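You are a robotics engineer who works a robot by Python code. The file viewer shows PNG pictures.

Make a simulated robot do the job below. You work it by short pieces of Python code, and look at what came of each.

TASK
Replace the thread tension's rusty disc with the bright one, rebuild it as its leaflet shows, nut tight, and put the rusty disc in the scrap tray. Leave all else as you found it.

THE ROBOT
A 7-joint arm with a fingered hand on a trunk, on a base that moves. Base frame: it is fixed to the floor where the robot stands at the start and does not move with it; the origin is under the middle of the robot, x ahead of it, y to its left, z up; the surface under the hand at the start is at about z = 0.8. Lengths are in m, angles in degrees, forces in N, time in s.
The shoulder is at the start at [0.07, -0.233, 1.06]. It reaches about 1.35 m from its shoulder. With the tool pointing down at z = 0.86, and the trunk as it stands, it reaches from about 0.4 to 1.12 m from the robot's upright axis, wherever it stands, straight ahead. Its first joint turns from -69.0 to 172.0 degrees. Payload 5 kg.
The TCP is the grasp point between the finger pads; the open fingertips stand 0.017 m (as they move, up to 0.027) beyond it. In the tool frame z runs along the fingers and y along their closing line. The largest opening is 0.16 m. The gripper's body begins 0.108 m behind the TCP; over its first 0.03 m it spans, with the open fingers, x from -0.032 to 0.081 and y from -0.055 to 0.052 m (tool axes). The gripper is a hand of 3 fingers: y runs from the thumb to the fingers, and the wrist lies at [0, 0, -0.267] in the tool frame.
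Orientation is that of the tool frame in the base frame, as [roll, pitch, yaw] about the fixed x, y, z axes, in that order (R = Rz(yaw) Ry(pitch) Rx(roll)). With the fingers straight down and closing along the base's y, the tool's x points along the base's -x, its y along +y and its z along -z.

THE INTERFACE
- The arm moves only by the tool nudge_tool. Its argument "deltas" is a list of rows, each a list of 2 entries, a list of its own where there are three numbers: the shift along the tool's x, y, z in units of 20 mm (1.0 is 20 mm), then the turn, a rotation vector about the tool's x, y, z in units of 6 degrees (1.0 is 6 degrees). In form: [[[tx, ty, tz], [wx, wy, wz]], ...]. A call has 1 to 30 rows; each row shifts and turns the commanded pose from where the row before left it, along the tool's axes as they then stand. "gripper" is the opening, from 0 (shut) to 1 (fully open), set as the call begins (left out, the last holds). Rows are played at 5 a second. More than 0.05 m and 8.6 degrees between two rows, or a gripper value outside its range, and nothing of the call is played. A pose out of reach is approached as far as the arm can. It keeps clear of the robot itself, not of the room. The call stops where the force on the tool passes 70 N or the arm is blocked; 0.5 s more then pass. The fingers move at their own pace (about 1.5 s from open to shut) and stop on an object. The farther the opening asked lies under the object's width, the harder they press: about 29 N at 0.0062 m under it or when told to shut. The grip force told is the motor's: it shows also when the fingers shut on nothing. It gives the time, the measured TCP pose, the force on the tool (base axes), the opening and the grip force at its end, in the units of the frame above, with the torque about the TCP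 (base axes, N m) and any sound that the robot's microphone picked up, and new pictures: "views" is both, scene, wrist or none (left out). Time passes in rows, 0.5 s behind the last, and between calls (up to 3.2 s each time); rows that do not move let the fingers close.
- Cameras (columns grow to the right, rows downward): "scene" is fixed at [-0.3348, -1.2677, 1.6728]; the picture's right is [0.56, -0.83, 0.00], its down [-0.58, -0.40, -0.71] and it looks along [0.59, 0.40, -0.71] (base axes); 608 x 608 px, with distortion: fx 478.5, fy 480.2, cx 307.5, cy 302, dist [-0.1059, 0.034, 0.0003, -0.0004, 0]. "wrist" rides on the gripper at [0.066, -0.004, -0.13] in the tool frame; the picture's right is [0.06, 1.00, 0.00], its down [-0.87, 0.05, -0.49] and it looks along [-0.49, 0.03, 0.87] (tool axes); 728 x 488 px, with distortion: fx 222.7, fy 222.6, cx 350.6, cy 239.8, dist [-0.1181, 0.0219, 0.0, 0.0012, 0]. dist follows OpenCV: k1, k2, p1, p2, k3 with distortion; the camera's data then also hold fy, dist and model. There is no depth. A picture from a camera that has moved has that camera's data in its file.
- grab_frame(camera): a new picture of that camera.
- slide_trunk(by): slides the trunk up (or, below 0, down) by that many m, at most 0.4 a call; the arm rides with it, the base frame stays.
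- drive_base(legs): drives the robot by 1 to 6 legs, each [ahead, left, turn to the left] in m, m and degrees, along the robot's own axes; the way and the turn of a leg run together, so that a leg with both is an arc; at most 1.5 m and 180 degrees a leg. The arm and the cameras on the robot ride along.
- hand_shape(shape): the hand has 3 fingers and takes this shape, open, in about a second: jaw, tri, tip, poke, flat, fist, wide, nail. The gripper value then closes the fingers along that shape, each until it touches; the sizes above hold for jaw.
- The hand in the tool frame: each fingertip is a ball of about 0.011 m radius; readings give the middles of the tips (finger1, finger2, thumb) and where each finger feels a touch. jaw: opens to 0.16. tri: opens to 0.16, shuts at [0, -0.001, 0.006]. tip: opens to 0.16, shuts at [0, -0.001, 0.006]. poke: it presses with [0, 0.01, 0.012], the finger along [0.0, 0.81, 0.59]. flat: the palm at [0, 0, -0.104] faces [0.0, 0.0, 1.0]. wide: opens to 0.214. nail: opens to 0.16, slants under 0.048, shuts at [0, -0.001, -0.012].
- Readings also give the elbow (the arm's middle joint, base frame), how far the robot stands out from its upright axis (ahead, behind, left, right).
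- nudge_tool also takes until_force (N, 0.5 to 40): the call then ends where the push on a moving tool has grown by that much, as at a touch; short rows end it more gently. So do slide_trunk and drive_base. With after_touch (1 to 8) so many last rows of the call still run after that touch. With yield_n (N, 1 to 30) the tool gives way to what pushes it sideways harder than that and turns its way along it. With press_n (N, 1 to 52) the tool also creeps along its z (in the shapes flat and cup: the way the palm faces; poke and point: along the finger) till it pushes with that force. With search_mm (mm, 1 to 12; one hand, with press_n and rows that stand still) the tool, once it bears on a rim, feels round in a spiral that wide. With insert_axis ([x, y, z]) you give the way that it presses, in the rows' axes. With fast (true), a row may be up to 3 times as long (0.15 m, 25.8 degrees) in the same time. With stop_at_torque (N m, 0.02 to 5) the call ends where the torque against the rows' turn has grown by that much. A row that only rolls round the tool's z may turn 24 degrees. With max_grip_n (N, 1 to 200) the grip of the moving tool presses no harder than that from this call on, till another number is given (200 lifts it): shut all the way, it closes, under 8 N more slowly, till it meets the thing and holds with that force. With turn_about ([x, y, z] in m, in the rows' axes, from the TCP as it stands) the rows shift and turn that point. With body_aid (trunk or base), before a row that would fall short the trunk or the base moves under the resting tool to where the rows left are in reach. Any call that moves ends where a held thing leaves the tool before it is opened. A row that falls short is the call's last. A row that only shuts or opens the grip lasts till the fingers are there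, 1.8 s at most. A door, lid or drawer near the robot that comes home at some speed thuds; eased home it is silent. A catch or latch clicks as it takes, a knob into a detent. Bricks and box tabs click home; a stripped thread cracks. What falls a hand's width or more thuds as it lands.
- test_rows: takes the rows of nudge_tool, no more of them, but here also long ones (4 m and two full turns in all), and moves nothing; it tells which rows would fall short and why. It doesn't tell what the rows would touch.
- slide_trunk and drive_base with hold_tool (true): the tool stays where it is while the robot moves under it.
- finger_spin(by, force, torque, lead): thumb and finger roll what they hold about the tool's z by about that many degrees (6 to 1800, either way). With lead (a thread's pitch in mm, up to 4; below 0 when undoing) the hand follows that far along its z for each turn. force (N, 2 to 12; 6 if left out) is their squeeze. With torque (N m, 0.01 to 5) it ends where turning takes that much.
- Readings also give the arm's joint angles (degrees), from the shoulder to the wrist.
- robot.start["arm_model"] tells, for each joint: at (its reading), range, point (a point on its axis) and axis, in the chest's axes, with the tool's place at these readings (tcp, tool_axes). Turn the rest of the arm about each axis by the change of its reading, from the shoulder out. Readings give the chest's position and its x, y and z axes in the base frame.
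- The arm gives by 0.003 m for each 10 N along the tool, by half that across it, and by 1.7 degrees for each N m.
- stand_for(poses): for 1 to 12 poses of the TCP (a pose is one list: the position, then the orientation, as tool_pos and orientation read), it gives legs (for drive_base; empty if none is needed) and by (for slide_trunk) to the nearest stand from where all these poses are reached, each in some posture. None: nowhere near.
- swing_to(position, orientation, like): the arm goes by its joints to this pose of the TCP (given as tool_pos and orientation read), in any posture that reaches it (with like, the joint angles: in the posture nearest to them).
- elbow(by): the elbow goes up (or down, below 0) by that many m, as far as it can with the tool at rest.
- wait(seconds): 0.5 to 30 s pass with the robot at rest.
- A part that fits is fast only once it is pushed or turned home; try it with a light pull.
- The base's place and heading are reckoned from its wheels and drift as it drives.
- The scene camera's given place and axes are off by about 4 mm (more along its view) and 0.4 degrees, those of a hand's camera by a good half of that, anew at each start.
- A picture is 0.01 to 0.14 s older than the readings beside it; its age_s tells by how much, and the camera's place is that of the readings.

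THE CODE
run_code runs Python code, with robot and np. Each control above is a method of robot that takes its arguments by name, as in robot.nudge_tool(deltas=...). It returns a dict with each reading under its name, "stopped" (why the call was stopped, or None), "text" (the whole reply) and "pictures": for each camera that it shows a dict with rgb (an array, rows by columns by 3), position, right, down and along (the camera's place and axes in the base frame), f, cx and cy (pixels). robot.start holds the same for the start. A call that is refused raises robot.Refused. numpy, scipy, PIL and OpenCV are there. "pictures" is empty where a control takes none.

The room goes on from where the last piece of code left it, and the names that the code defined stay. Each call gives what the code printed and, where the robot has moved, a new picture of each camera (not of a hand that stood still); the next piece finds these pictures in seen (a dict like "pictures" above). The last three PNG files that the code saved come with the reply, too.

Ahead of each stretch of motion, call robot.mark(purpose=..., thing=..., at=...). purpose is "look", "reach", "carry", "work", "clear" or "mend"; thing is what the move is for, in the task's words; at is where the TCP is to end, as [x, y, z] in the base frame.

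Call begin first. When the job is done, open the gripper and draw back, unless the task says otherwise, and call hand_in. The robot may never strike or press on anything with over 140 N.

Request:
begin()

```text
The code runs in /workdir/runs/start0.
clock: 0.0
tool_pos: [0.7597, -0.2548, 0.9329]
orientation: [179.9, -0.1, -179.9]
ft_force: [0.0, -0.9, 0.0]
wrist_torque: [0.01, -0.04, -0.01]
finger_gap: 0.1599
gripper_force: 0.2
shape: jaw
fingertips: [[0.0155, 0.0897, 0.0068], [-0.014, 0.0908, 0.0073], [0.0002, -0.0919, 0.005]]
joint angles: [125.7, 38.8, -114.6, 101.8, -83.8, 26.1, 58.4]
elbow: [0.4514, -0.5606, 1.314]
trunk travel left (down, up): [-0.45, 0.49]
robot x, y, heading: [0.0031, 0.0019, -0.2]
stands out: [0.822, 0.28, 0.28, 0.66]
chest position: [0.0038, -0.0045, 1.0582]
chest axes: [[1.0, 0.0, -0.0044], [0.0, 1.0, 0.004], [0.0044, -0.004, 1.0]]
at 0 s; pictures: scene, wrist
```

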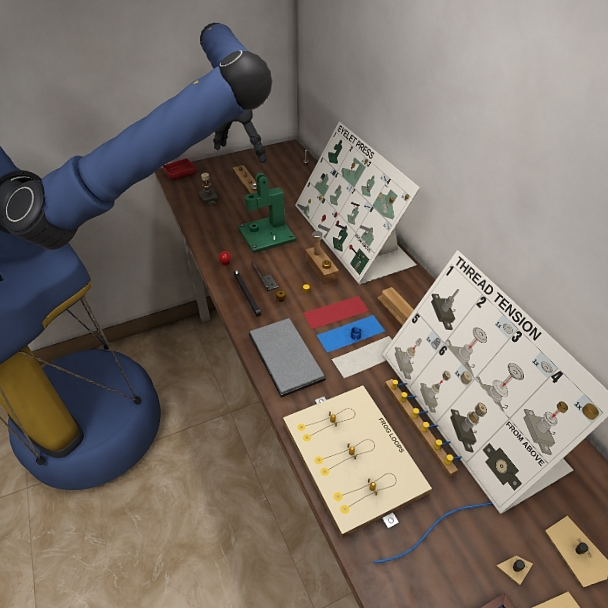

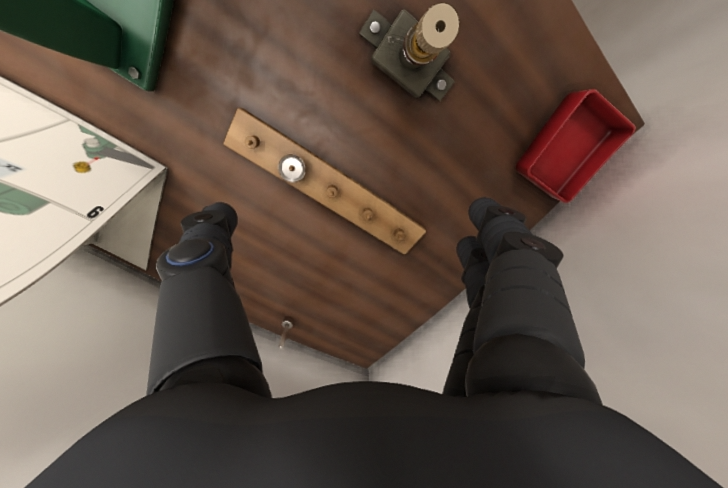

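```python
import numpy as np, cv2
from PIL import Image
print(robot.start.keys())
P=robot.start['pictures']
for k,v in P.items():
    print(k,{a:b for a,b in v.items() if a!='rgb'}, v['rgb'].shape)
print(robot.start['arm_model'])
def crop(img,x0,y0,x1,y1,s,name):
    c=img[y0:y1,x0:x1]
    c=cv2.resize(c,None,fx=s,fy=s,interpolation=cv2.INTER_CUBIC)
    Image.fromarray(c).save(name)
crop(P['scene']['rgb'],380,240,608,520,4,'a.png')
crop(P['scene']['rgb'],150,120,330,260,6,'b.png')
crop(P['wrist']['rgb'],200,0,500,270,4,'c.png')
```

```text
dict_keys(['stopped', 'text', 'clock', 'tool_pos', 'orientation', 'ft_force', 'wrist_torque', 'finger_gap', 'gripper_force', 'shape', 'fingertips', 'joint angles', 'elbow', 'trunk travel left (down, up)', 'robot x, y, heading', 'stands out', 'chest position', 'chest axes', 'pictures', 'arm_model'])
scene {'position': array([-0.3348, -1.2677,  1.6728]), 'right': array([ 0.5621, -0.8271,  0.    ]), 'down': array([-0.5841, -0.3969, -0.708 ]), 'along': array([ 0.5856,  0.3979, -0.7062]), 'f': 478.5, 'cx': 307.5, 'cy': 302.0, 'fy': 480.2, 'dist': array([-0.1059,  0.034 ,  0.0003, -0.0004,  0.    ]), 'model': 'radial', 'age_s': 0.069} (608, 608, 3)
wrist {'position': array([ 0.6943, -0.2588,  1.0642]), 'right': array([-6.32e-02,  9.98e-01,  9.00e-04]), 'down': array([0.8692, 0.0546, 0.4914]), 'along': array([ 0.4903,  0.0317, -0.871 ]), 'f': 222.7, 'cx': 350.6, 'cy': 239.8, 'fy': 222.6, 'dist': array([-0.1181,  0.0219,  0.    ,  0.0012,  0.    ]), 'model': 'radial', 'age_s': 0.045} (488, 728, 3)
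{'at': [125.69, 38.84, -114.59, 101.81, -83.79, 26.1, 58.42], 'range': [[-66.0, 170.0], [-23.0, 147.0], [-147.0, 147.0], [2.0, 144.0], [-84.0, 84.0], [-115.0, 115.0], [-172.0, 172.0]], 'point': [[0.0653, -0.141, 0.0014], [0.0653, -0.229, 0.0017], [0.1715, -0.3343, 0.0792], [0.446, -0.5535, 0.2597], [0.7132, -0.2228, 0.2347], [0.7491, -0.2451, 0.1505], [0.7495, -0.2455, 0.0955]], 'axis': [[0.0, -1.0, 0.004], [0.587, -0.0032, -0.8095], [0.6305, -0.6254, 0.4597], [-0.3225, 0.3277, 0.8881], [0.7616, -0.4673, 0.449], [0.5239, 0.8518, -0.0023], [0.0075, -0.0073, -0.9999]], 'slides': [False, False, False, False, False, False, False], 'tcp': [0.7511, -0.2471, -0.1162], 'tool_axes': [[-1.0, 0.0003, -0.0075], [0.0004, 1.0, -0.0073], [0.0075, -0.0073, -0.9999]]}
at 0 s; pictures: a.png, b.png, c.png
```

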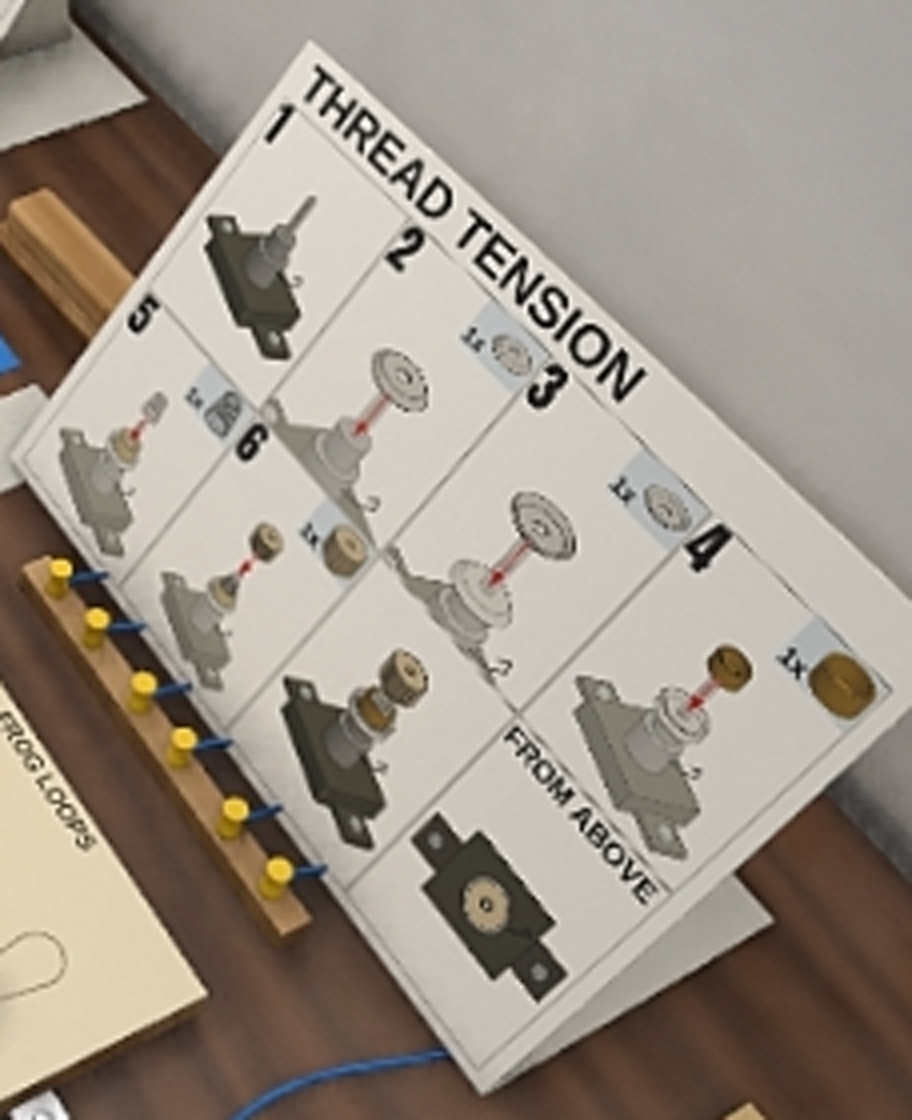

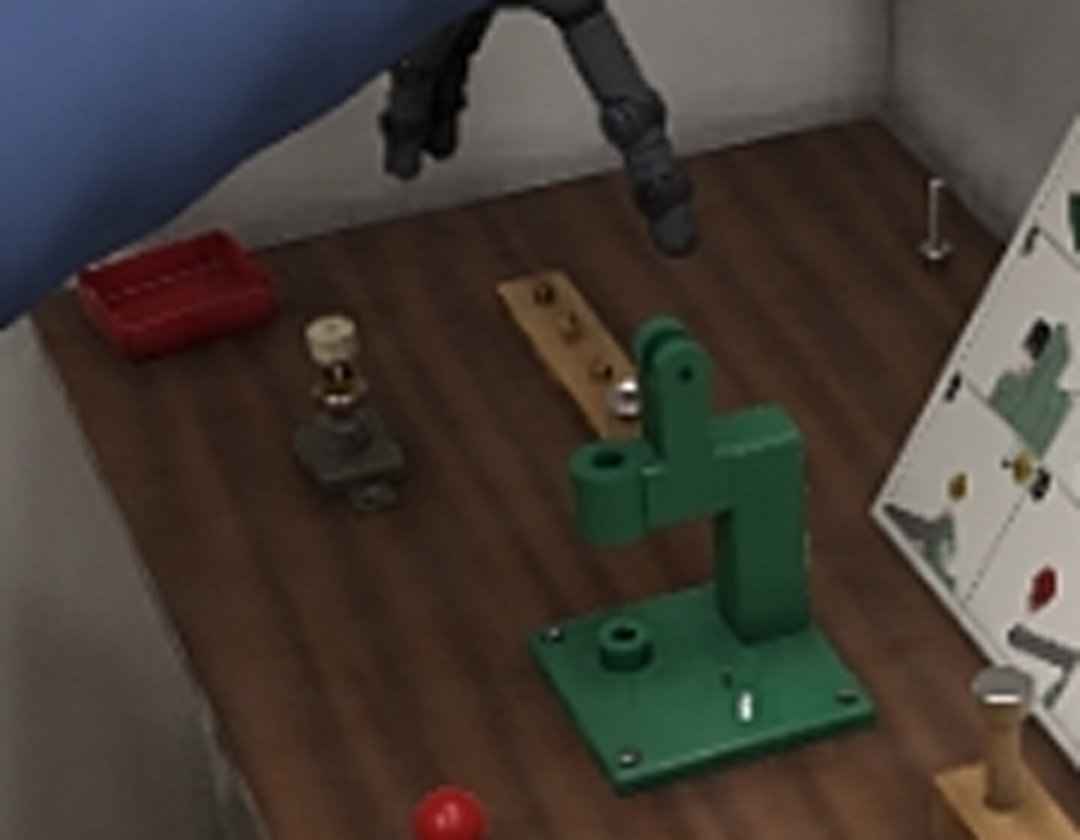

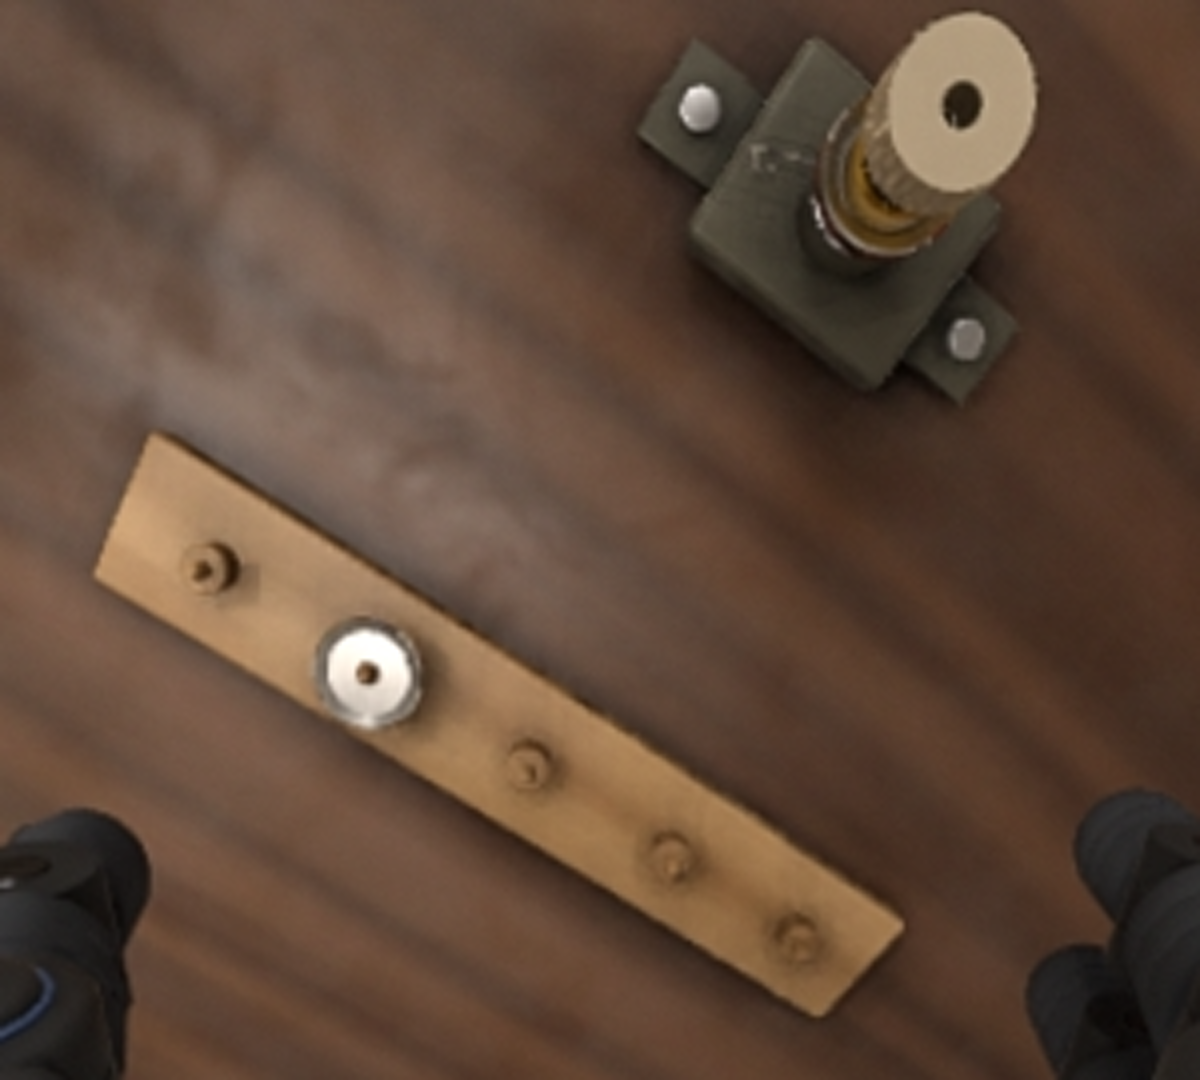

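```python
def K(c): return np.array([[c['f'],0,c['cx']],[0,c.get('fy',c['f']),c['cy']],[0,0,1.]])
def Rc(c): return np.stack([c['right'],c['down'],c['along']],1)
def ray(c,u,v):
    p=cv2.undistortPointsIter(np.array([[[u,v]]],float),K(c),np.array(c['dist'],float),None,None,(3,100,1e-9))[0,0]
    d=Rc(c)@np.array([p[0],p[1],1.]); return np.array(c['position']),d/np.linalg.norm(d)
def onz(c,u,v,z):
    o,d=ray(c,u,v); return o+d*(z-o[2])/d[2]
def proj(c,X):
    X=np.atleast_2d(X).astype(float); q=(X-c['position'])@Rc(c)
    return cv2.projectPoints(q,np.zeros(3),np.zeros(3),K(c),np.array(c['dist'],float))[0][:,0]
def tri(obs):
    A=np.zeros((3,3));b=np.zeros(3)
    for c,u,v in obs:
        o,d=ray(c,u,v);M=np.eye(3)-np.outer(d,d);A+=M;b+=M@o
    X=np.linalg.solve(A,b)
    return X,[np.round(proj(c,X)[0]-[u,v],1) for c,u,v in obs]
S0=P['scene'];W0=P['wrist']
def cs(x,y,x0,y0,s): return (x0+(x+.5)/s-.5,y0+(y+.5)/s-.5)
print('nut top',tri([(S0,*cs(331,328,150,120,6)),(W0,*cs(962,103,200,0,4))]))
print('disc',tri([(S0,*cs(627,397,150,120,6)),(W0,*cs(367,673,200,0,4))]))
print('rack corner',tri([(S0,*cs(498,287,150,120,6)),(W0,*cs(903,925,200,0,4))]))
print('rack corner',tri([(S0,*cs(560,270,150,120,6)),(W0,*cs(820,1017,200,0,4))]))
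print('screw',tri([(S0,*cs(372,495,150,120,6)),(W0,*cs(699,107,200,0,4))]))
print('peg5',tri([(S0,*cs(545,293,150,120,6)),(W0,*cs(797,940,200,0,4))]))
print('table corner',tri([(S0,*cs(875,120,150,120,6)),(W0,369,366)]))
# rectify leaflet
src=np.array([cs(308,42,380,240,4),(620,399),cs(487,1095,380,240,4),cs(10,460,380,240,4)],np.float32)
dst=np.array([[0,0],[1600,0],[1600,1000],[0,1000]],np.float32)
H=cv2.getPerspectiveTransform(src,dst)
r=cv2.warpPerspective(S0['rgb'],H,(1600,1000),flags=cv2.INTER_LANCZOS4)
Image.fromarray(r).save('a.png')
crop(S0['rgb'],440,305,545,420,10,'b.png')
crop(W0['rgb'],380,0,470,100,10,'c.png')
```

```text
nut top (array([ 0.62871155, -0.20256006,  0.87265544]), [array([-0.6, -0.2]), array([-2.8,  1.8])])
disc (array([ 0.74467485, -0.31908351,  0.81074416]), [array([ 1.2, -0.6]), array([ 2.4, -3.2])])
rack corner (array([ 0.82929746, -0.14223496,  0.78480163]), [array([ 0.4, -0.1]), array([ 0.7, -0.6])])
rack corner (array([ 0.86507847, -0.16532872,  0.78837521]), [array([ 0.9, -0.4]), array([ 1.6, -1.9])])
screw (array([ 0.60612517, -0.2411925 ,  0.79035678]), [array([-0., -0.]), array([-0.2,  0.2])])
peg5 (array([ 0.83247148, -0.18051899,  0.79183193]), [array([ 0.8, -0.3]), array([ 1.5, -1.6])])
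table corner (array([ 1.17089673, -0.18711134,  0.77708637]), [array([ 0.5, -2. ]), array([-0.1, -3.9])])
at 0 s; pictures: a.png, b.png, c.png
```

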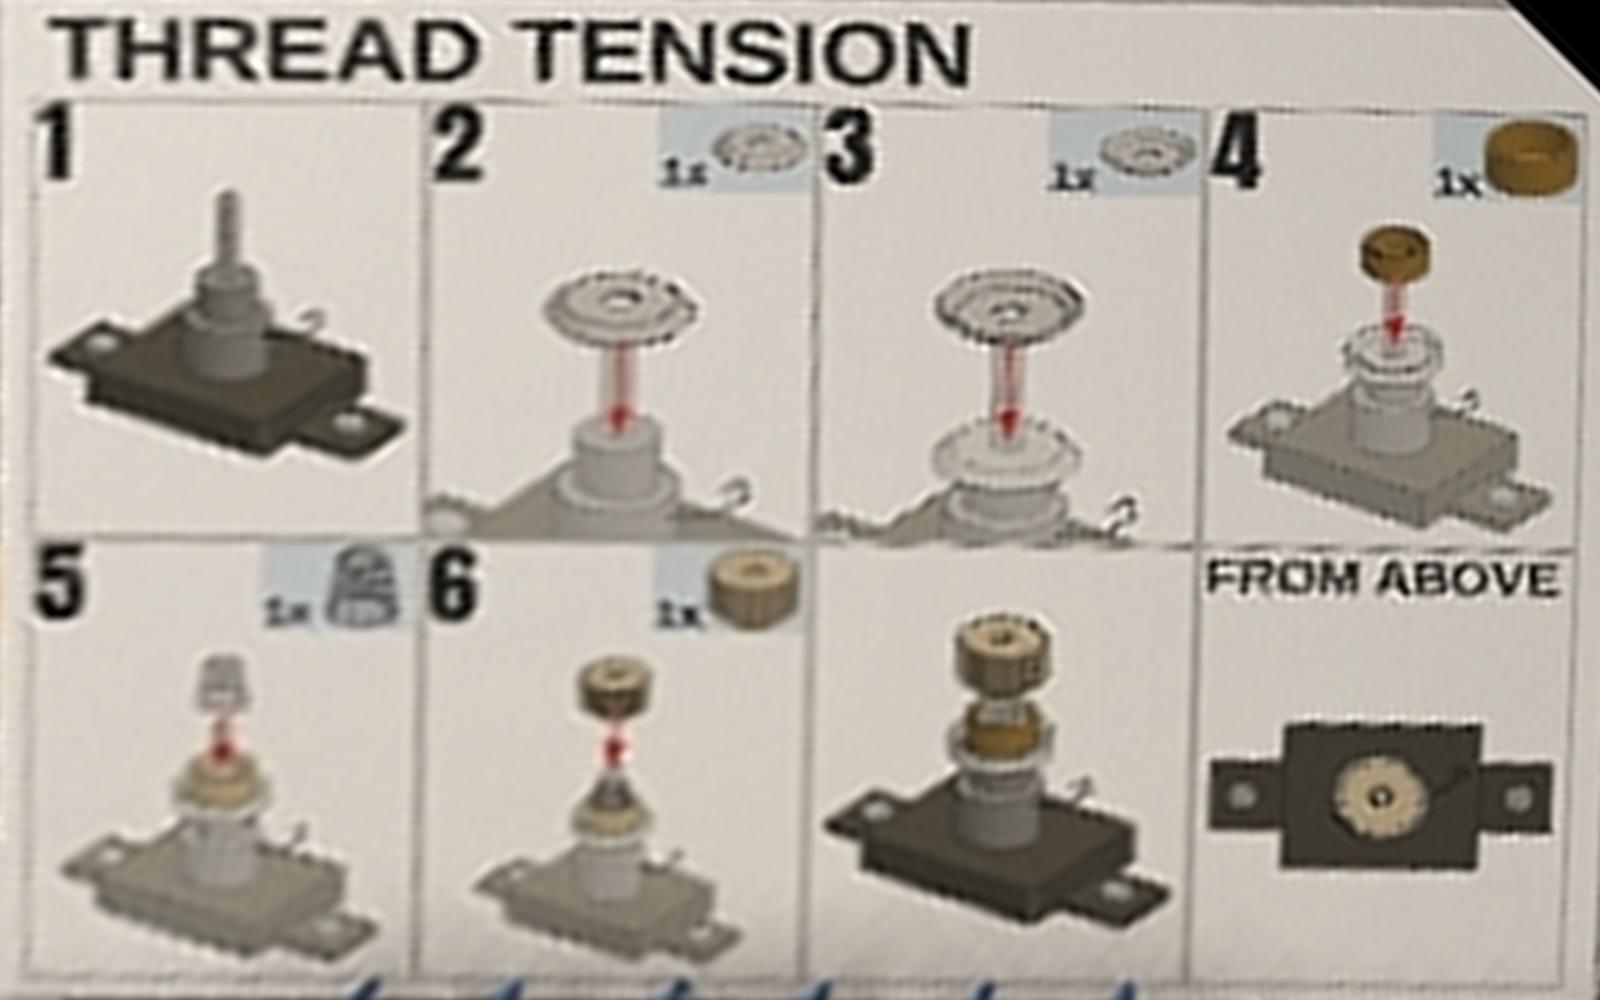

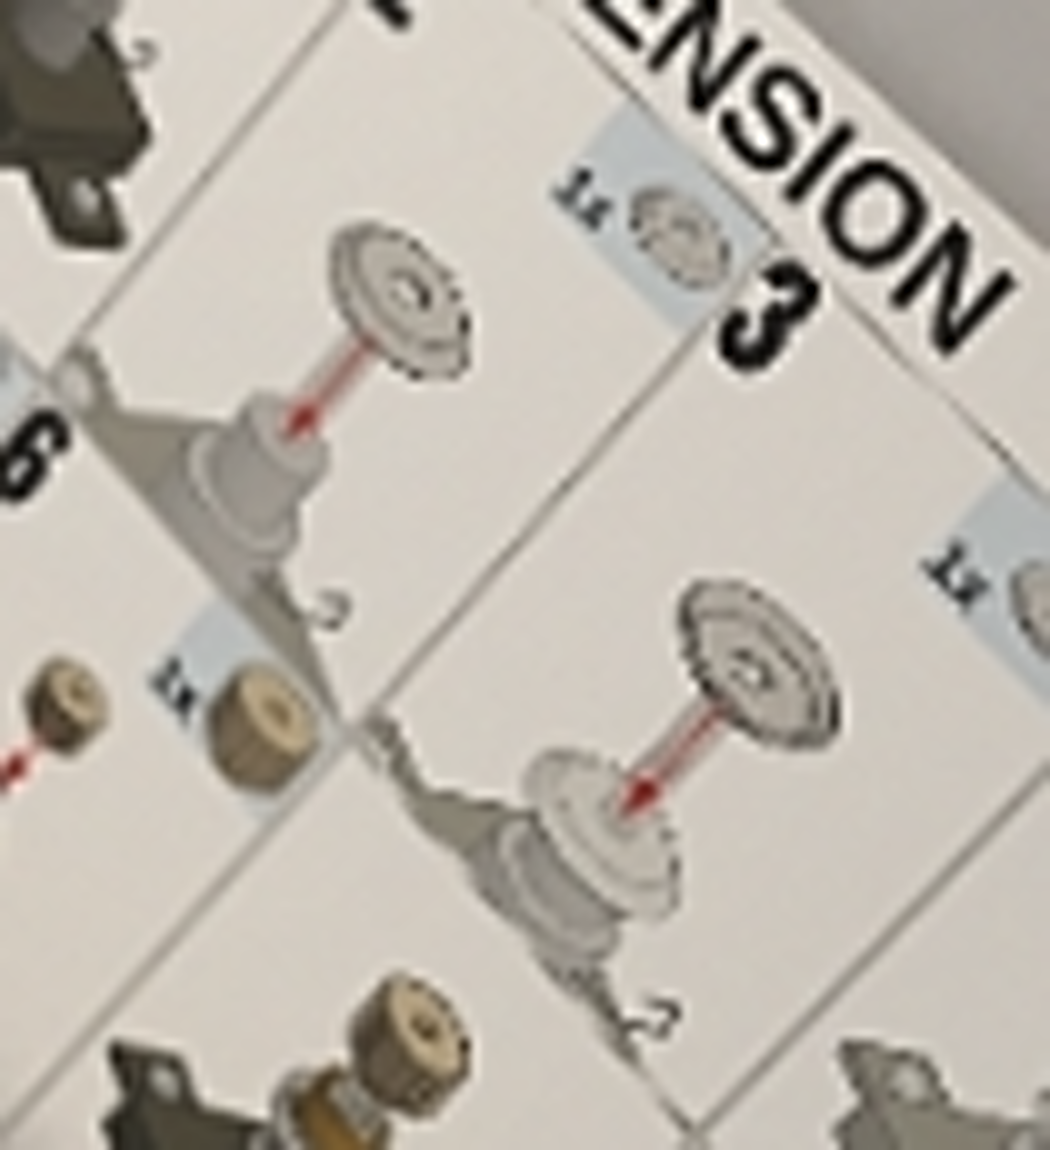

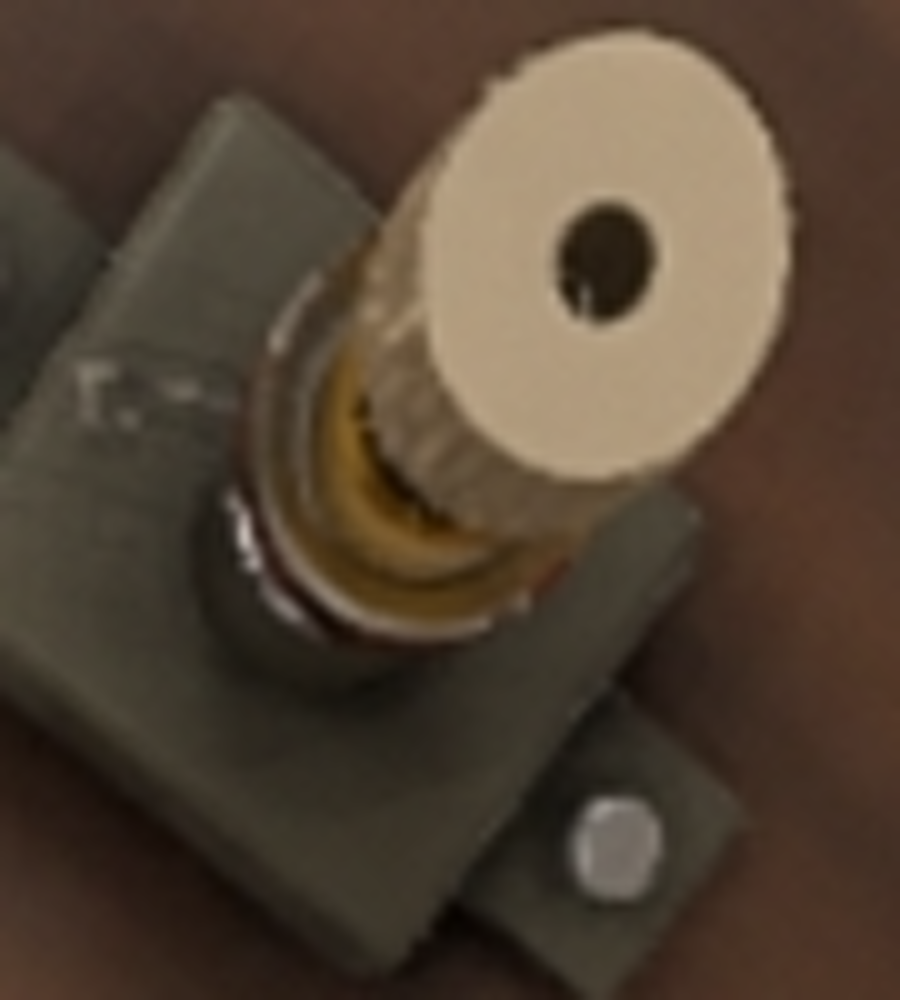

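```python
def ortho(c,x0,x1,y0,y1,z,res):
    xs=np.arange(x1,x0,-res);ys=np.arange(y1,y0,-res)
    X,Y=np.meshgrid(xs,ys,indexing='ij')
    pts=np.stack([X.ravel(),Y.ravel(),np.full(X.size,z)],1)
    q=(pts-c['position'])@Rc(c); x=q[:,0]/q[:,2];y=q[:,1]/q[:,2];r2=x*x+y*y
    k1,k2,p1,p2,k3=c['dist'];g=1+k1*r2+k2*r2*r2
    u=(x*g+2*p1*x*y+p2*(r2+2*x*x))*c['f']+c['cx'];v=(y*g+p1*(r2+2*y*y)+2*p2*x*y)*c['fy']+c['cy']
    u[q[:,2]<=0]=-10
    return cv2.remap(c['rgb'],u.reshape(X.shape).astype(np.float32),v.reshape(X.shape).astype(np.float32),cv2.INTER_CUBIC)
def grid(im,x0,x1,y0,y1,res,st):
    im=im.copy()
    for x in np.arange(np.ceil(x0/st)*st,x1,st):
        r=int(round((x1-x)/res));cv2.line(im,(0,r),(im.shape[1],r),(0,255,255),1);cv2.putText(im,'%.3f'%x,(0,r-2),0,.45,(255,255,0),1)
    for y in np.arange(np.ceil(y0/st)*st,y1,st):
        r=int(round((y1-y)/res));cv2.line(im,(r,0),(r,im.shape[0]),(0,255,255),1);cv2.putText(im,'%.3f'%y,(r+2,12),0,.45,(255,255,0),1)
    return im
b=(0.45,1.2,-0.7,0.15)
Image.fromarray(grid(ortho(W0,*b,0.79,0.0008),*b,0.0008,0.1)).save('a.png')
Image.fromarray(grid(ortho(S0,*b,0.79,0.0008),*b,0.0008,0.1)).save('b.png')
crop(W0['rgb'],235,125,350,210,10,'c.png')
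```

```text
at 0 s; pictures: a.png, b.png, c.png
```

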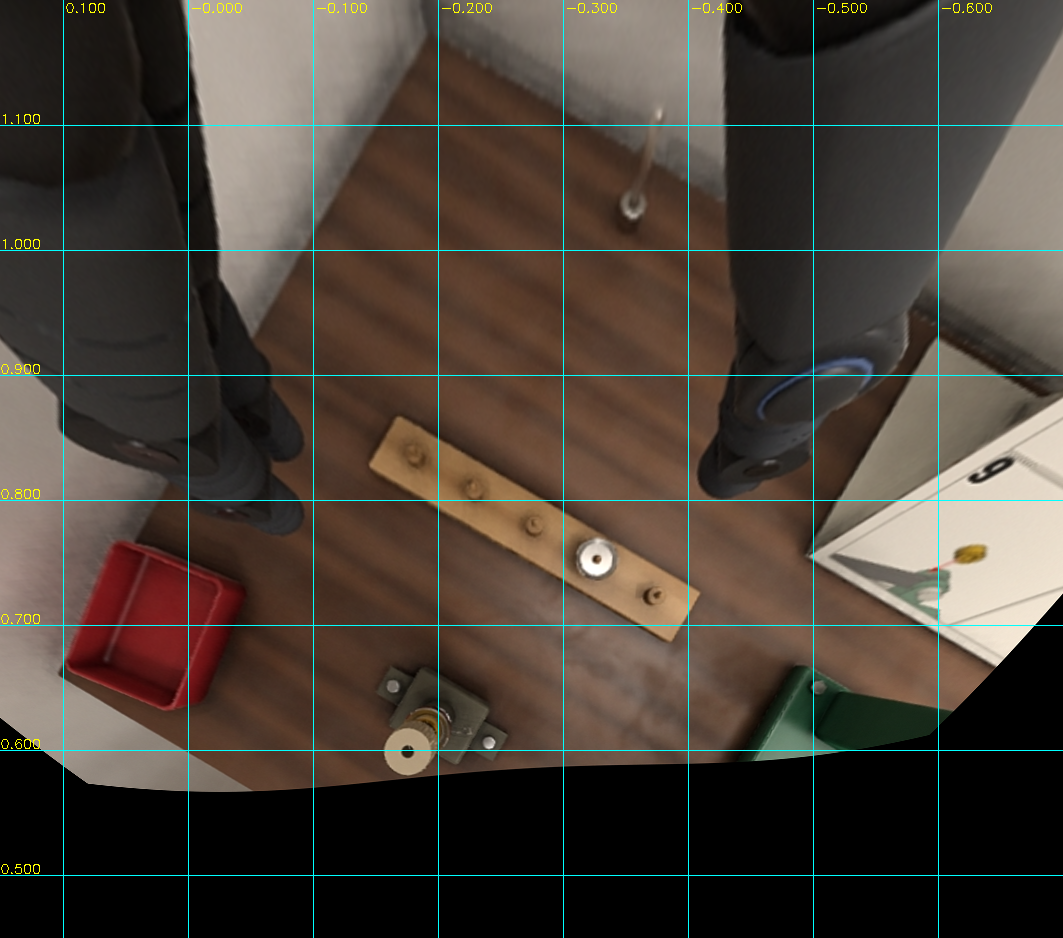

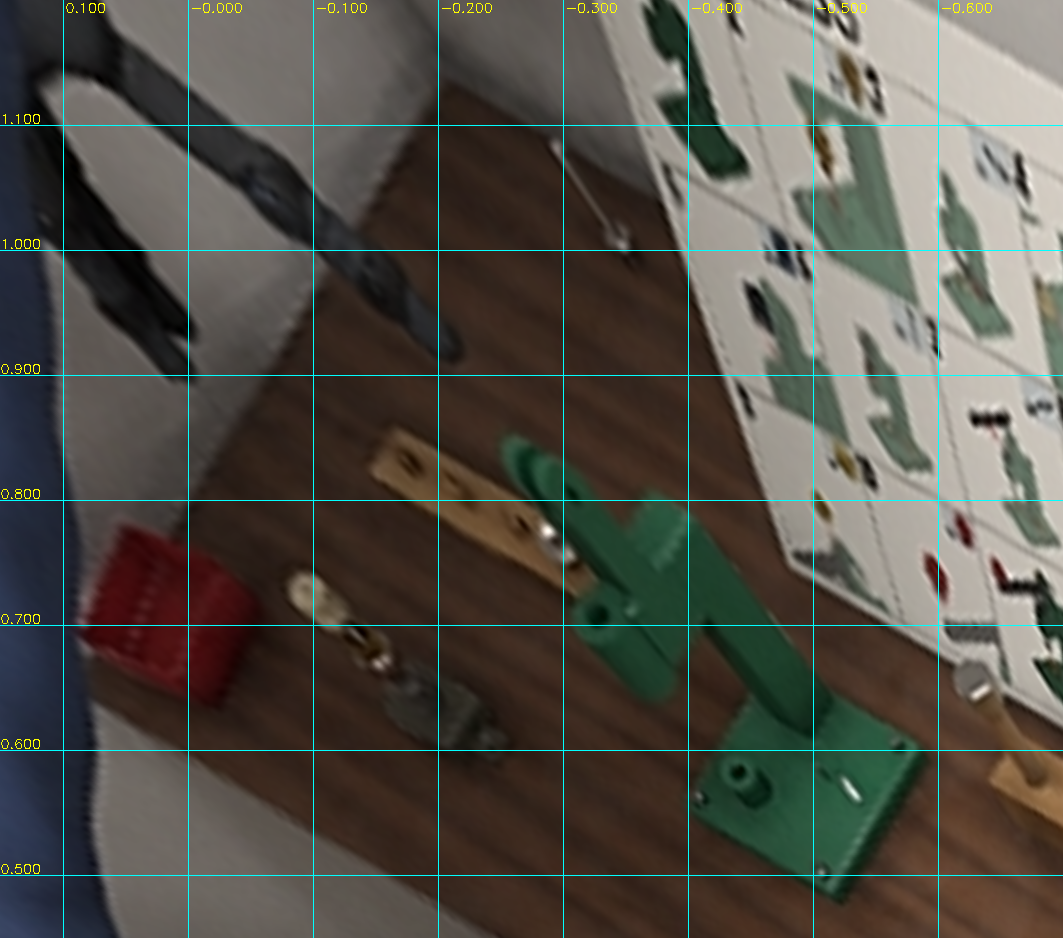

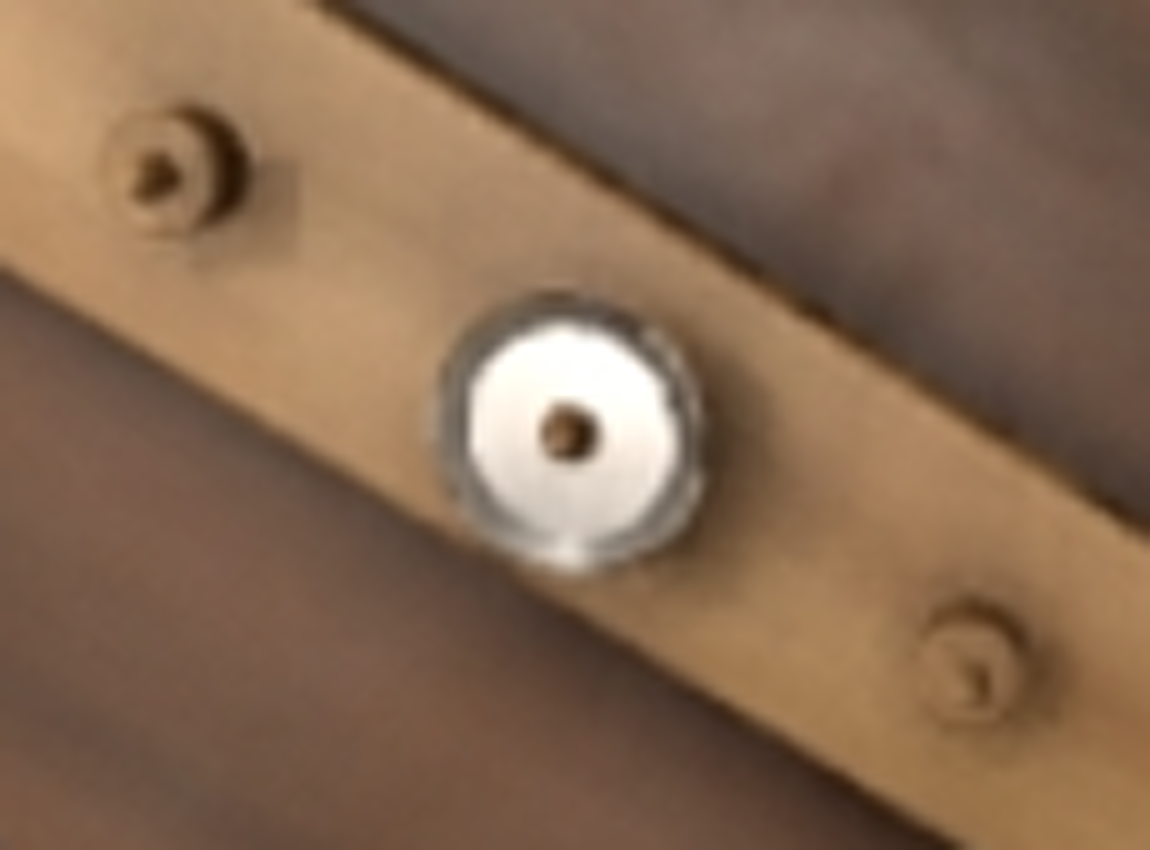

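```python
from scipy.spatial.transform import Rotation as Rot
def Rof(o): return Rot.from_euler('xyz',o,degrees=True).as_matrix()
def Rdown(ydeg):  # tool y points along base heading ydeg, z down
    a=np.radians(ydeg);y=np.array([np.cos(a),np.sin(a),0]);z=np.array([0,0,-1.]);return np.stack([np.cross(y,z),y,z],1)
class St: pass
st=St(); st.p=np.array(robot.start['tool_pos']); st.R=Rof(robot.start['orientation']); st.last=robot.start
LOG=[]
def show(r):
    st.last=r
    print({k:r.get(k) for k in ['stopped','clock','tool_pos','orientation','ft_force','wrist_torque','finger_gap','gripper_force','fingertips']})
    known=('clock','tool_pos','orientation','ft_force','wrist_torque','finger_gap','gripper_force','fingertips','elbow','trunk travel','robot x','stands out','chest','shape')
    for l in r['text'].split('\n'):
        if not l.startswith(known): print('   ',l)
def rows_for(poses,p=None,R=None):
    p=st.p.copy() if p is None else p; R=st.R.copy() if R is None else R; rows=[]
    for q,Q in poses:
        rows.append([list(map(float,R.T@(q-p)/0.02)),list(map(float,np.degrees(Rot.from_matrix(R.T@Q).as_rotvec())/6))]);p,R=q,Q
    return rows
def path(way,R1=None,step=0.025,astep=7.,n=None,ease=True):
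    pts=[st.p]+[np.array(w,float) for w in way]
    R1=st.R if R1 is None else R1
    seg=[np.linalg.norm(b-a) for a,b in zip(pts,pts[1:])];L=sum(seg);cum=np.r_[0,np.cumsum(seg)]
    rv=Rot.from_matrix(st.R.T@R1).as_rotvec();ang=np.degrees(np.linalg.norm(rv))
    k=1.25 if ease else 1
    if n is None: n=int(max(1,np.ceil(k*L/step),np.ceil(k*ang/astep)))
    out=[]
    for i in range(1,n+1):
        t=i/n
        if ease: t=0.5*t+0.5*(3*t*t-2*t**3)
        s=t*L
        q=np.array([np.interp(s,cum,[p[j] for p in pts]) for j in range(3)]) if L>1e-9 else st.p.copy()
        out.append((q,st.R@Rot.from_rotvec(rv*t).as_matrix()))
    return out
def play(poses,hold=0,**kw):
    rows=rows_for(poses)+[[[0,0,0],[0,0,0]]]*hold
    r=robot.nudge_tool(deltas=rows,**kw)
    if poses: st.p,st.R=poses[-1][0].copy(),poses[-1][1].copy()
    show(r)
    print('   cmd',np.round(st.p,4),'err mm',np.round((np.array(r['tool_pos'])-st.p)*1e3,1))
    if r['stopped']: st.p=np.array(r['tool_pos'])
    return r
def snap(name):
    r=robot.grab_frame(camera='wrist'); c=r['pictures']['wrist'] if 'pictures' in r else r
    c=dict(c); c['tp']=np.array(st.last['tool_pos']); c['tR']=Rof(st.last['orientation']); c['tips']=np.array(st.last['fingertips'])
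    V[name]=c; return c
V={}
W0=dict(W0);W0['tp']=np.array(robot.start['tool_pos']);W0['tR']=Rof(robot.start['orientation']);W0['tips']=np.array(robot.start['fingertips']);V['w0']=W0
RW=Rdown(150)
ps=path([[0.629,-0.2025,0.935]],RW)
print(robot.test_rows(deltas=rows_for(ps))['text'])
robot.mark(purpose='reach',thing='the thread tension\'s nut',at=[0.629,-0.2025,0.872])
r=robot.hand_shape(shape='tip');show(r)
snap('w0b')
r=play(ps,gripper=0.35)
snap('w1')
Image.fromarray(V['w0b']['rgb']).save('a.png')
```

```text
every row is in reach
fingertips at the last pose, as now bent (base frame): [[0.542, -0.169, 0.93], [0.557, -0.143, 0.93], [0.707, -0.247, 0.933]]
{'stopped': None, 'clock': 0.9, 'tool_pos': [0.76, -0.2549, 0.9331], 'orientation': [179.8, -0.1, -179.9], 'ft_force': [-0.4, -0.1, -0.3], 'wrist_torque': [0.01, 0.0, 0.0], 'finger_gap': 0.1599, 'gripper_force': 0.0, 'fingertips': [[0.0155, 0.0897, 0.0068], [-0.014, 0.0908, 0.0073], [0.0002, -0.0919, 0.005]]}
    joint angles: [125.7, 38.8, -114.6, 101.7, -83.8, 26.2, 58.3]
{'stopped': None, 'clock': 3.7, 'tool_pos': [0.6291, -0.2013, 0.9365], 'orientation': [-179.8, 0.0, -120.4], 'ft_force': [-0.5, 0.0, -0.1], 'wrist_torque': [0.02, 0.03, -0.02], 'finger_gap': 0.0545, 'gripper_force': 0.0, 'fingertips': [[0.0153, 0.038, 0.0063], [-0.0151, 0.0382, 0.007], [0.0, -0.0396, 0.0046]]}
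    joint angles: [138.9, 37.9, -123.9, 122.1, -69.8, 30.5, 18.6]
    joints allow a turn about the tool's z of: [150.0, -190.0]
   cmd [ 0.629  -0.2025  0.935 ] err mm [0.1 1.2 1.5]
at 4 s; pictures: scene, wrist, a.png
```

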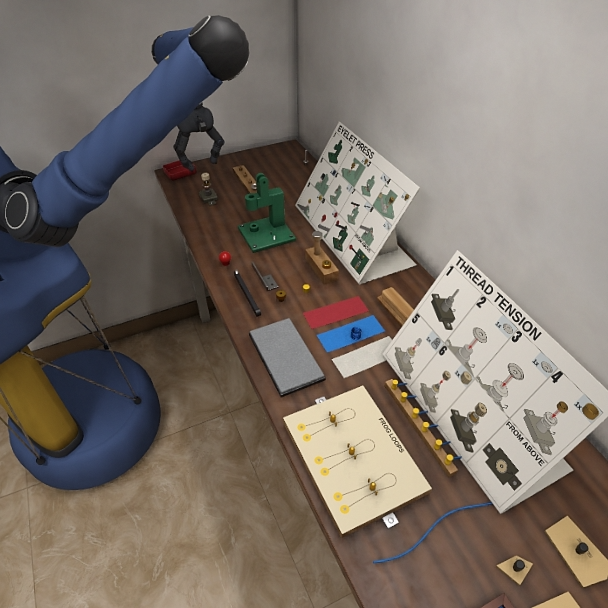

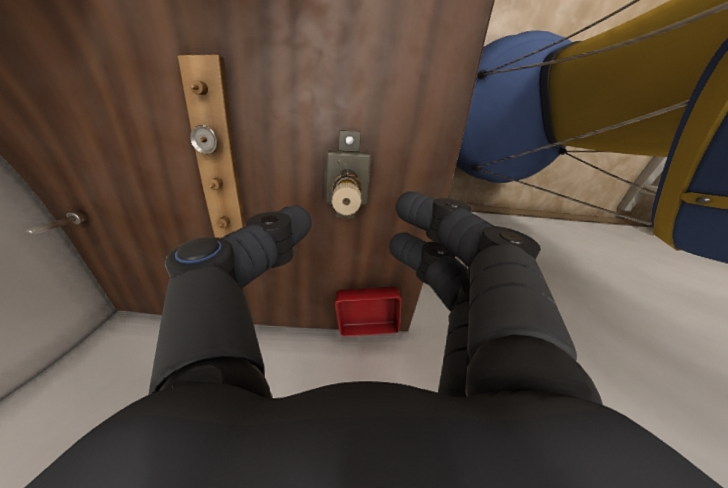

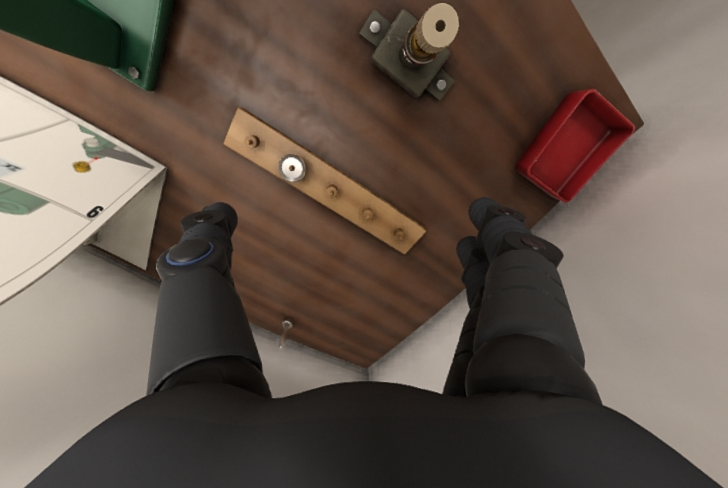

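```python
crop(V['w1']['rgb'],305,120,390,225,10,'a.png')
crop(V['w1']['rgb'],165,45,255,240,6,'b.png')
crop(seen['scene']['rgb'],160,110,270,220,9,'c.png')
c=V['w1'];print({a:b for a,b in c.items() if a!='rgb'})
for k in V: 
    c=V[k];print(k,c['tR'].T@(c['position']-c['tp']),np.round(c['tR'].T@Rc(c),4).tolist())
```

```text
{'position': array([ 0.5996, -0.2599,  1.0662]), 'right': array([-0.8925,  0.4511, -0.0024]), 'down': array([0.3917, 0.7779, 0.4914]), 'along': array([ 0.2235,  0.4376, -0.871 ]), 'f': 222.7, 'cx': 350.6, 'cy': 239.8, 'fy': 222.6, 'dist': array([-0.1181,  0.0219,  0.    ,  0.0012,  0.    ]), 'model': 'radial', 'age_s': 0.038, 'tp': array([ 0.6291, -0.2013,  0.9365]), 'tR': array([[-5.06033764e-01, -8.62508414e-01,  3.01073456e-03],
       [-8.62513669e-01,  5.06030681e-01, -1.76638747e-03],
       [-2.16840434e-19, -3.49065142e-03, -9.99993908e-01]]), 'tips': array([[ 0.0153,  0.038 ,  0.0063],
       [-0.0151,  0.0382,  0.007 ],
       [ 0.    , -0.0396,  0.0046]])}
w0 [ 0.06563594 -0.00365688 -0.13119223] [[0.0615, -0.8684, -0.4919], [0.9981, 0.0539, 0.0293], [0.0009, -0.4928, 0.8702]]
w0b [ 0.06543629 -0.0035279  -0.13129911] [[0.0615, -0.8689, -0.491], [0.9981, 0.0544, 0.0287], [0.0017, -0.4918, 0.8706]]
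w1 [ 0.0654713  -0.00466214 -0.12968452] [[0.0626, -0.8692, -0.4905], [0.9981, 0.0541, 0.0317], [-0.0011, -0.4916, 0.8709]]
at 4 s; pictures: a.png, b.png, c.png
```

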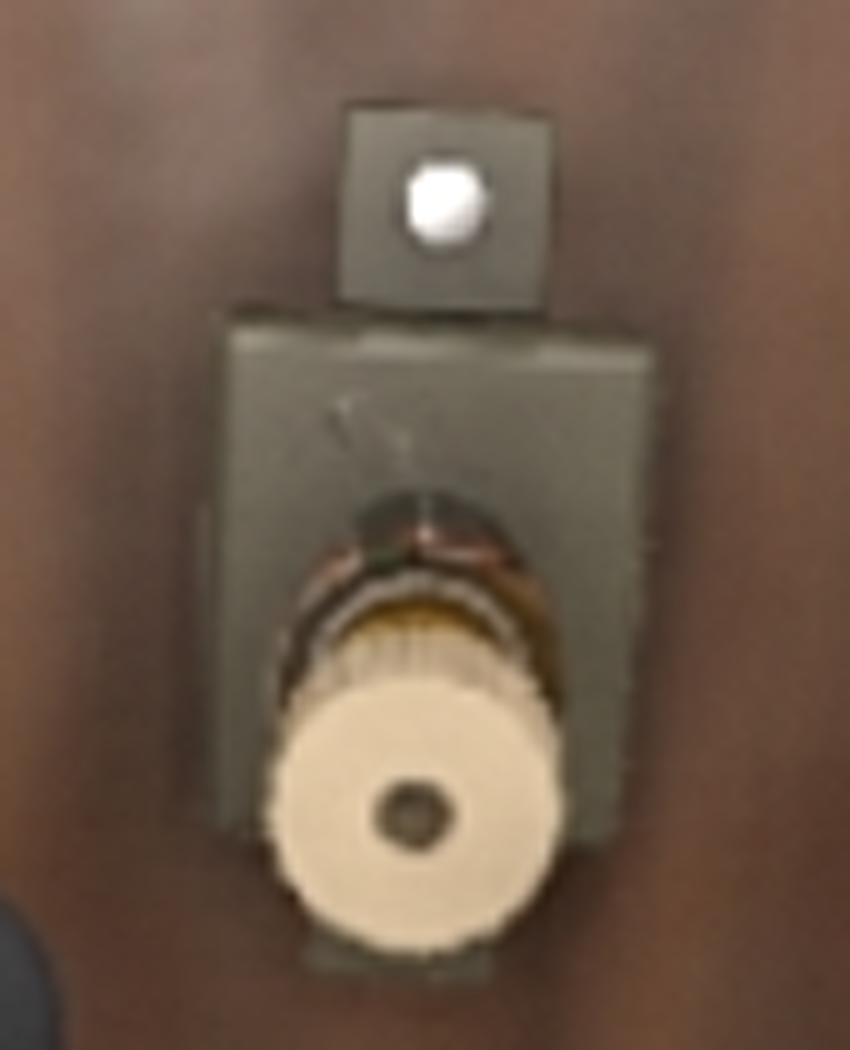

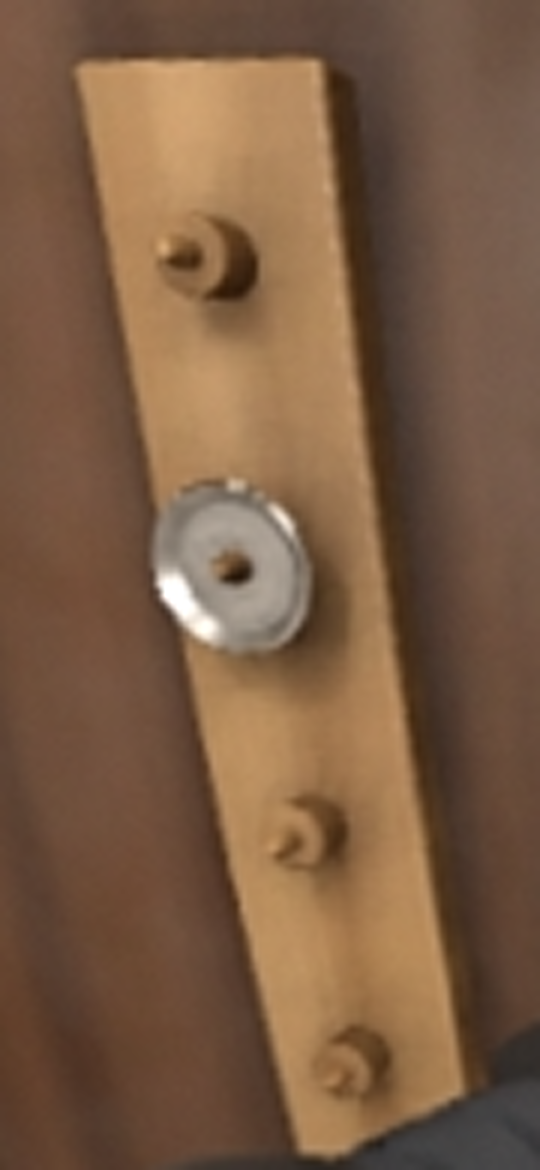

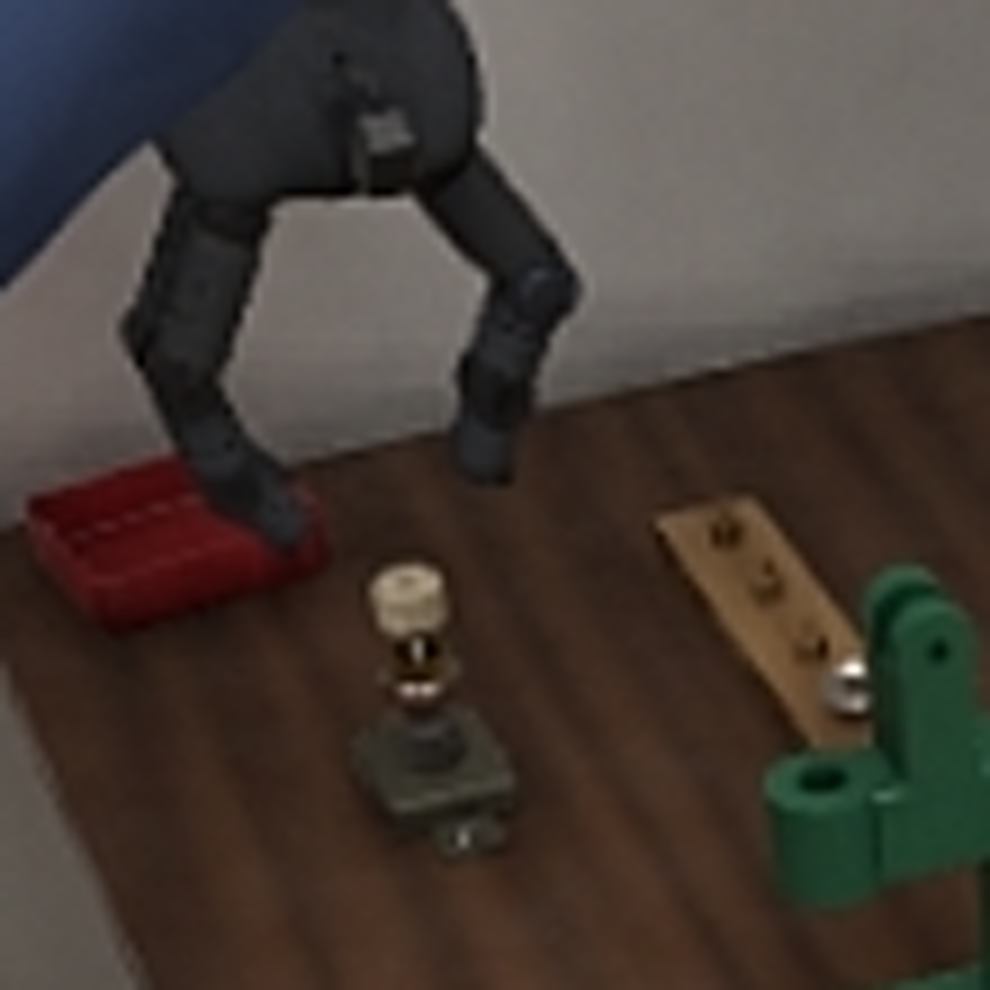

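```python
w0,w1=V['w0'],V['w1']
A=lambda x,y:cs(x,y,305,120,10);B=lambda x,y:cs(x,y,165,45,6)
C=lambda x,y:cs(x,y,200,0,4);D=lambda x,y:cs(x,y,380,0,10);E=lambda x,y:cs(x,y,235,125,10)
for n,a,b_ in [('nut hole',D(605,262),A(414,816)),('screwR',C(699,107),A(446,203)),('rack c1',C(155,432),B(325,62)),('rack c2',C(96,575),B(78,66)),
  ('peg1 tip',E(143,180),B(168,252)),('peg1 sh',E(165,175),B(197,257)),('disc hole',E(569,433),B(233,567)),('peg3 sh',E(970,672),B(300,838)),('peg3tip',E(968,690),B(280,846)),('peg4 sh',C(670,860),B(343,1070)),('block c',C(815,38),A(652,350)),('block c2',C(692,232),A(232,328))]:
    X,e=tri([(w0,*a),(w1,*b_)]);print(n,np.round(X,4),e)
# fingertips overlay
def overlay_tips(c,x0,y0,x1,y1,s,name,extra=None):
    im=cv2.resize(c['rgb'][y0:y1,x0:x1],None,fx=s,fy=s,interpolation=cv2.INTER_CUBIC)
    for t in c['tips']:
        X=c['tp']+c['tR']@t; d=X-c['position'];L=np.linalg.norm(d);d/=L
        a=np.cross(d,[0,0,1.]);a/=np.linalg.norm(a);b=np.cross(d,a)
        th=np.linspace(0,2*np.pi,40);pts=X+0.011*(np.outer(np.cos(th),a)+np.outer(np.sin(th),b))
        for u,v in proj(c,pts): cv2.circle(im,(int((u-x0+.5)*s),int((v-y0+.5)*s)),1,(0,255,0),-1)
    if extra is not None:
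        for u,v in proj(c,extra): cv2.circle(im,(int((u-x0+.5)*s),int((v-y0+.5)*s)),1,(255,0,255),-1)
    Image.fromarray(im).save(name)
overlay_tips(w1,260,170,450,280,7,'a.png')
overlay_tips(w0,170,170,540,280,4,'b.png')
crop(w1['rgb'],180,115,230,165,20,'c.png')
```

```text
nut hole [ 0.6323 -0.2049  0.8861] [array([0., 0.]), array([-0., -0.])]
screwR [ 0.6113 -0.2419  0.8069] [array([0.1, 0. ]), array([-0.1, -0.1])]
rack c1 [ 0.6873 -0.3759  0.8099] [array([0.2, 0. ]), array([-0.2, -0.2])]
rack c2 [ 0.7233 -0.3962  0.813 ] [array([ 0.1, -0. ]), array([-0.1, -0.1])]
peg1 tip [ 0.7204 -0.3605  0.8286] [array([-0.1, -0. ]), array([0., 0.])]
peg1 sh [ 0.7207 -0.3612  0.8203] [array([ 0.3, -0. ]), array([-0.3, -0.3])]
disc hole [ 0.7451 -0.3181  0.8258] [array([ 0.1, -0. ]), array([-0.1, -0.1])]
peg3 sh [ 0.7706 -0.2748  0.8212] [array([ 0.4, -0. ]), array([-0.3, -0.3])]
peg3tip [ 0.7705 -0.2749  0.8279] [array([ 0., -0.]), array([-0. , -0.1])]
peg4 sh [ 0.7945 -0.2327  0.8243] [array([ 0.2, -0. ]), array([-0.1, -0.2])]
block c [ 0.5979 -0.2183  0.8127] [array([-0.3,  0. ]), array([0.1, 0.2])]
block c2 [ 0.638  -0.2413  0.8102] [array([0.2, 0. ]), array([-0.1, -0.2])]
at 4 s; pictures: a.png, b.png, c.png
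```

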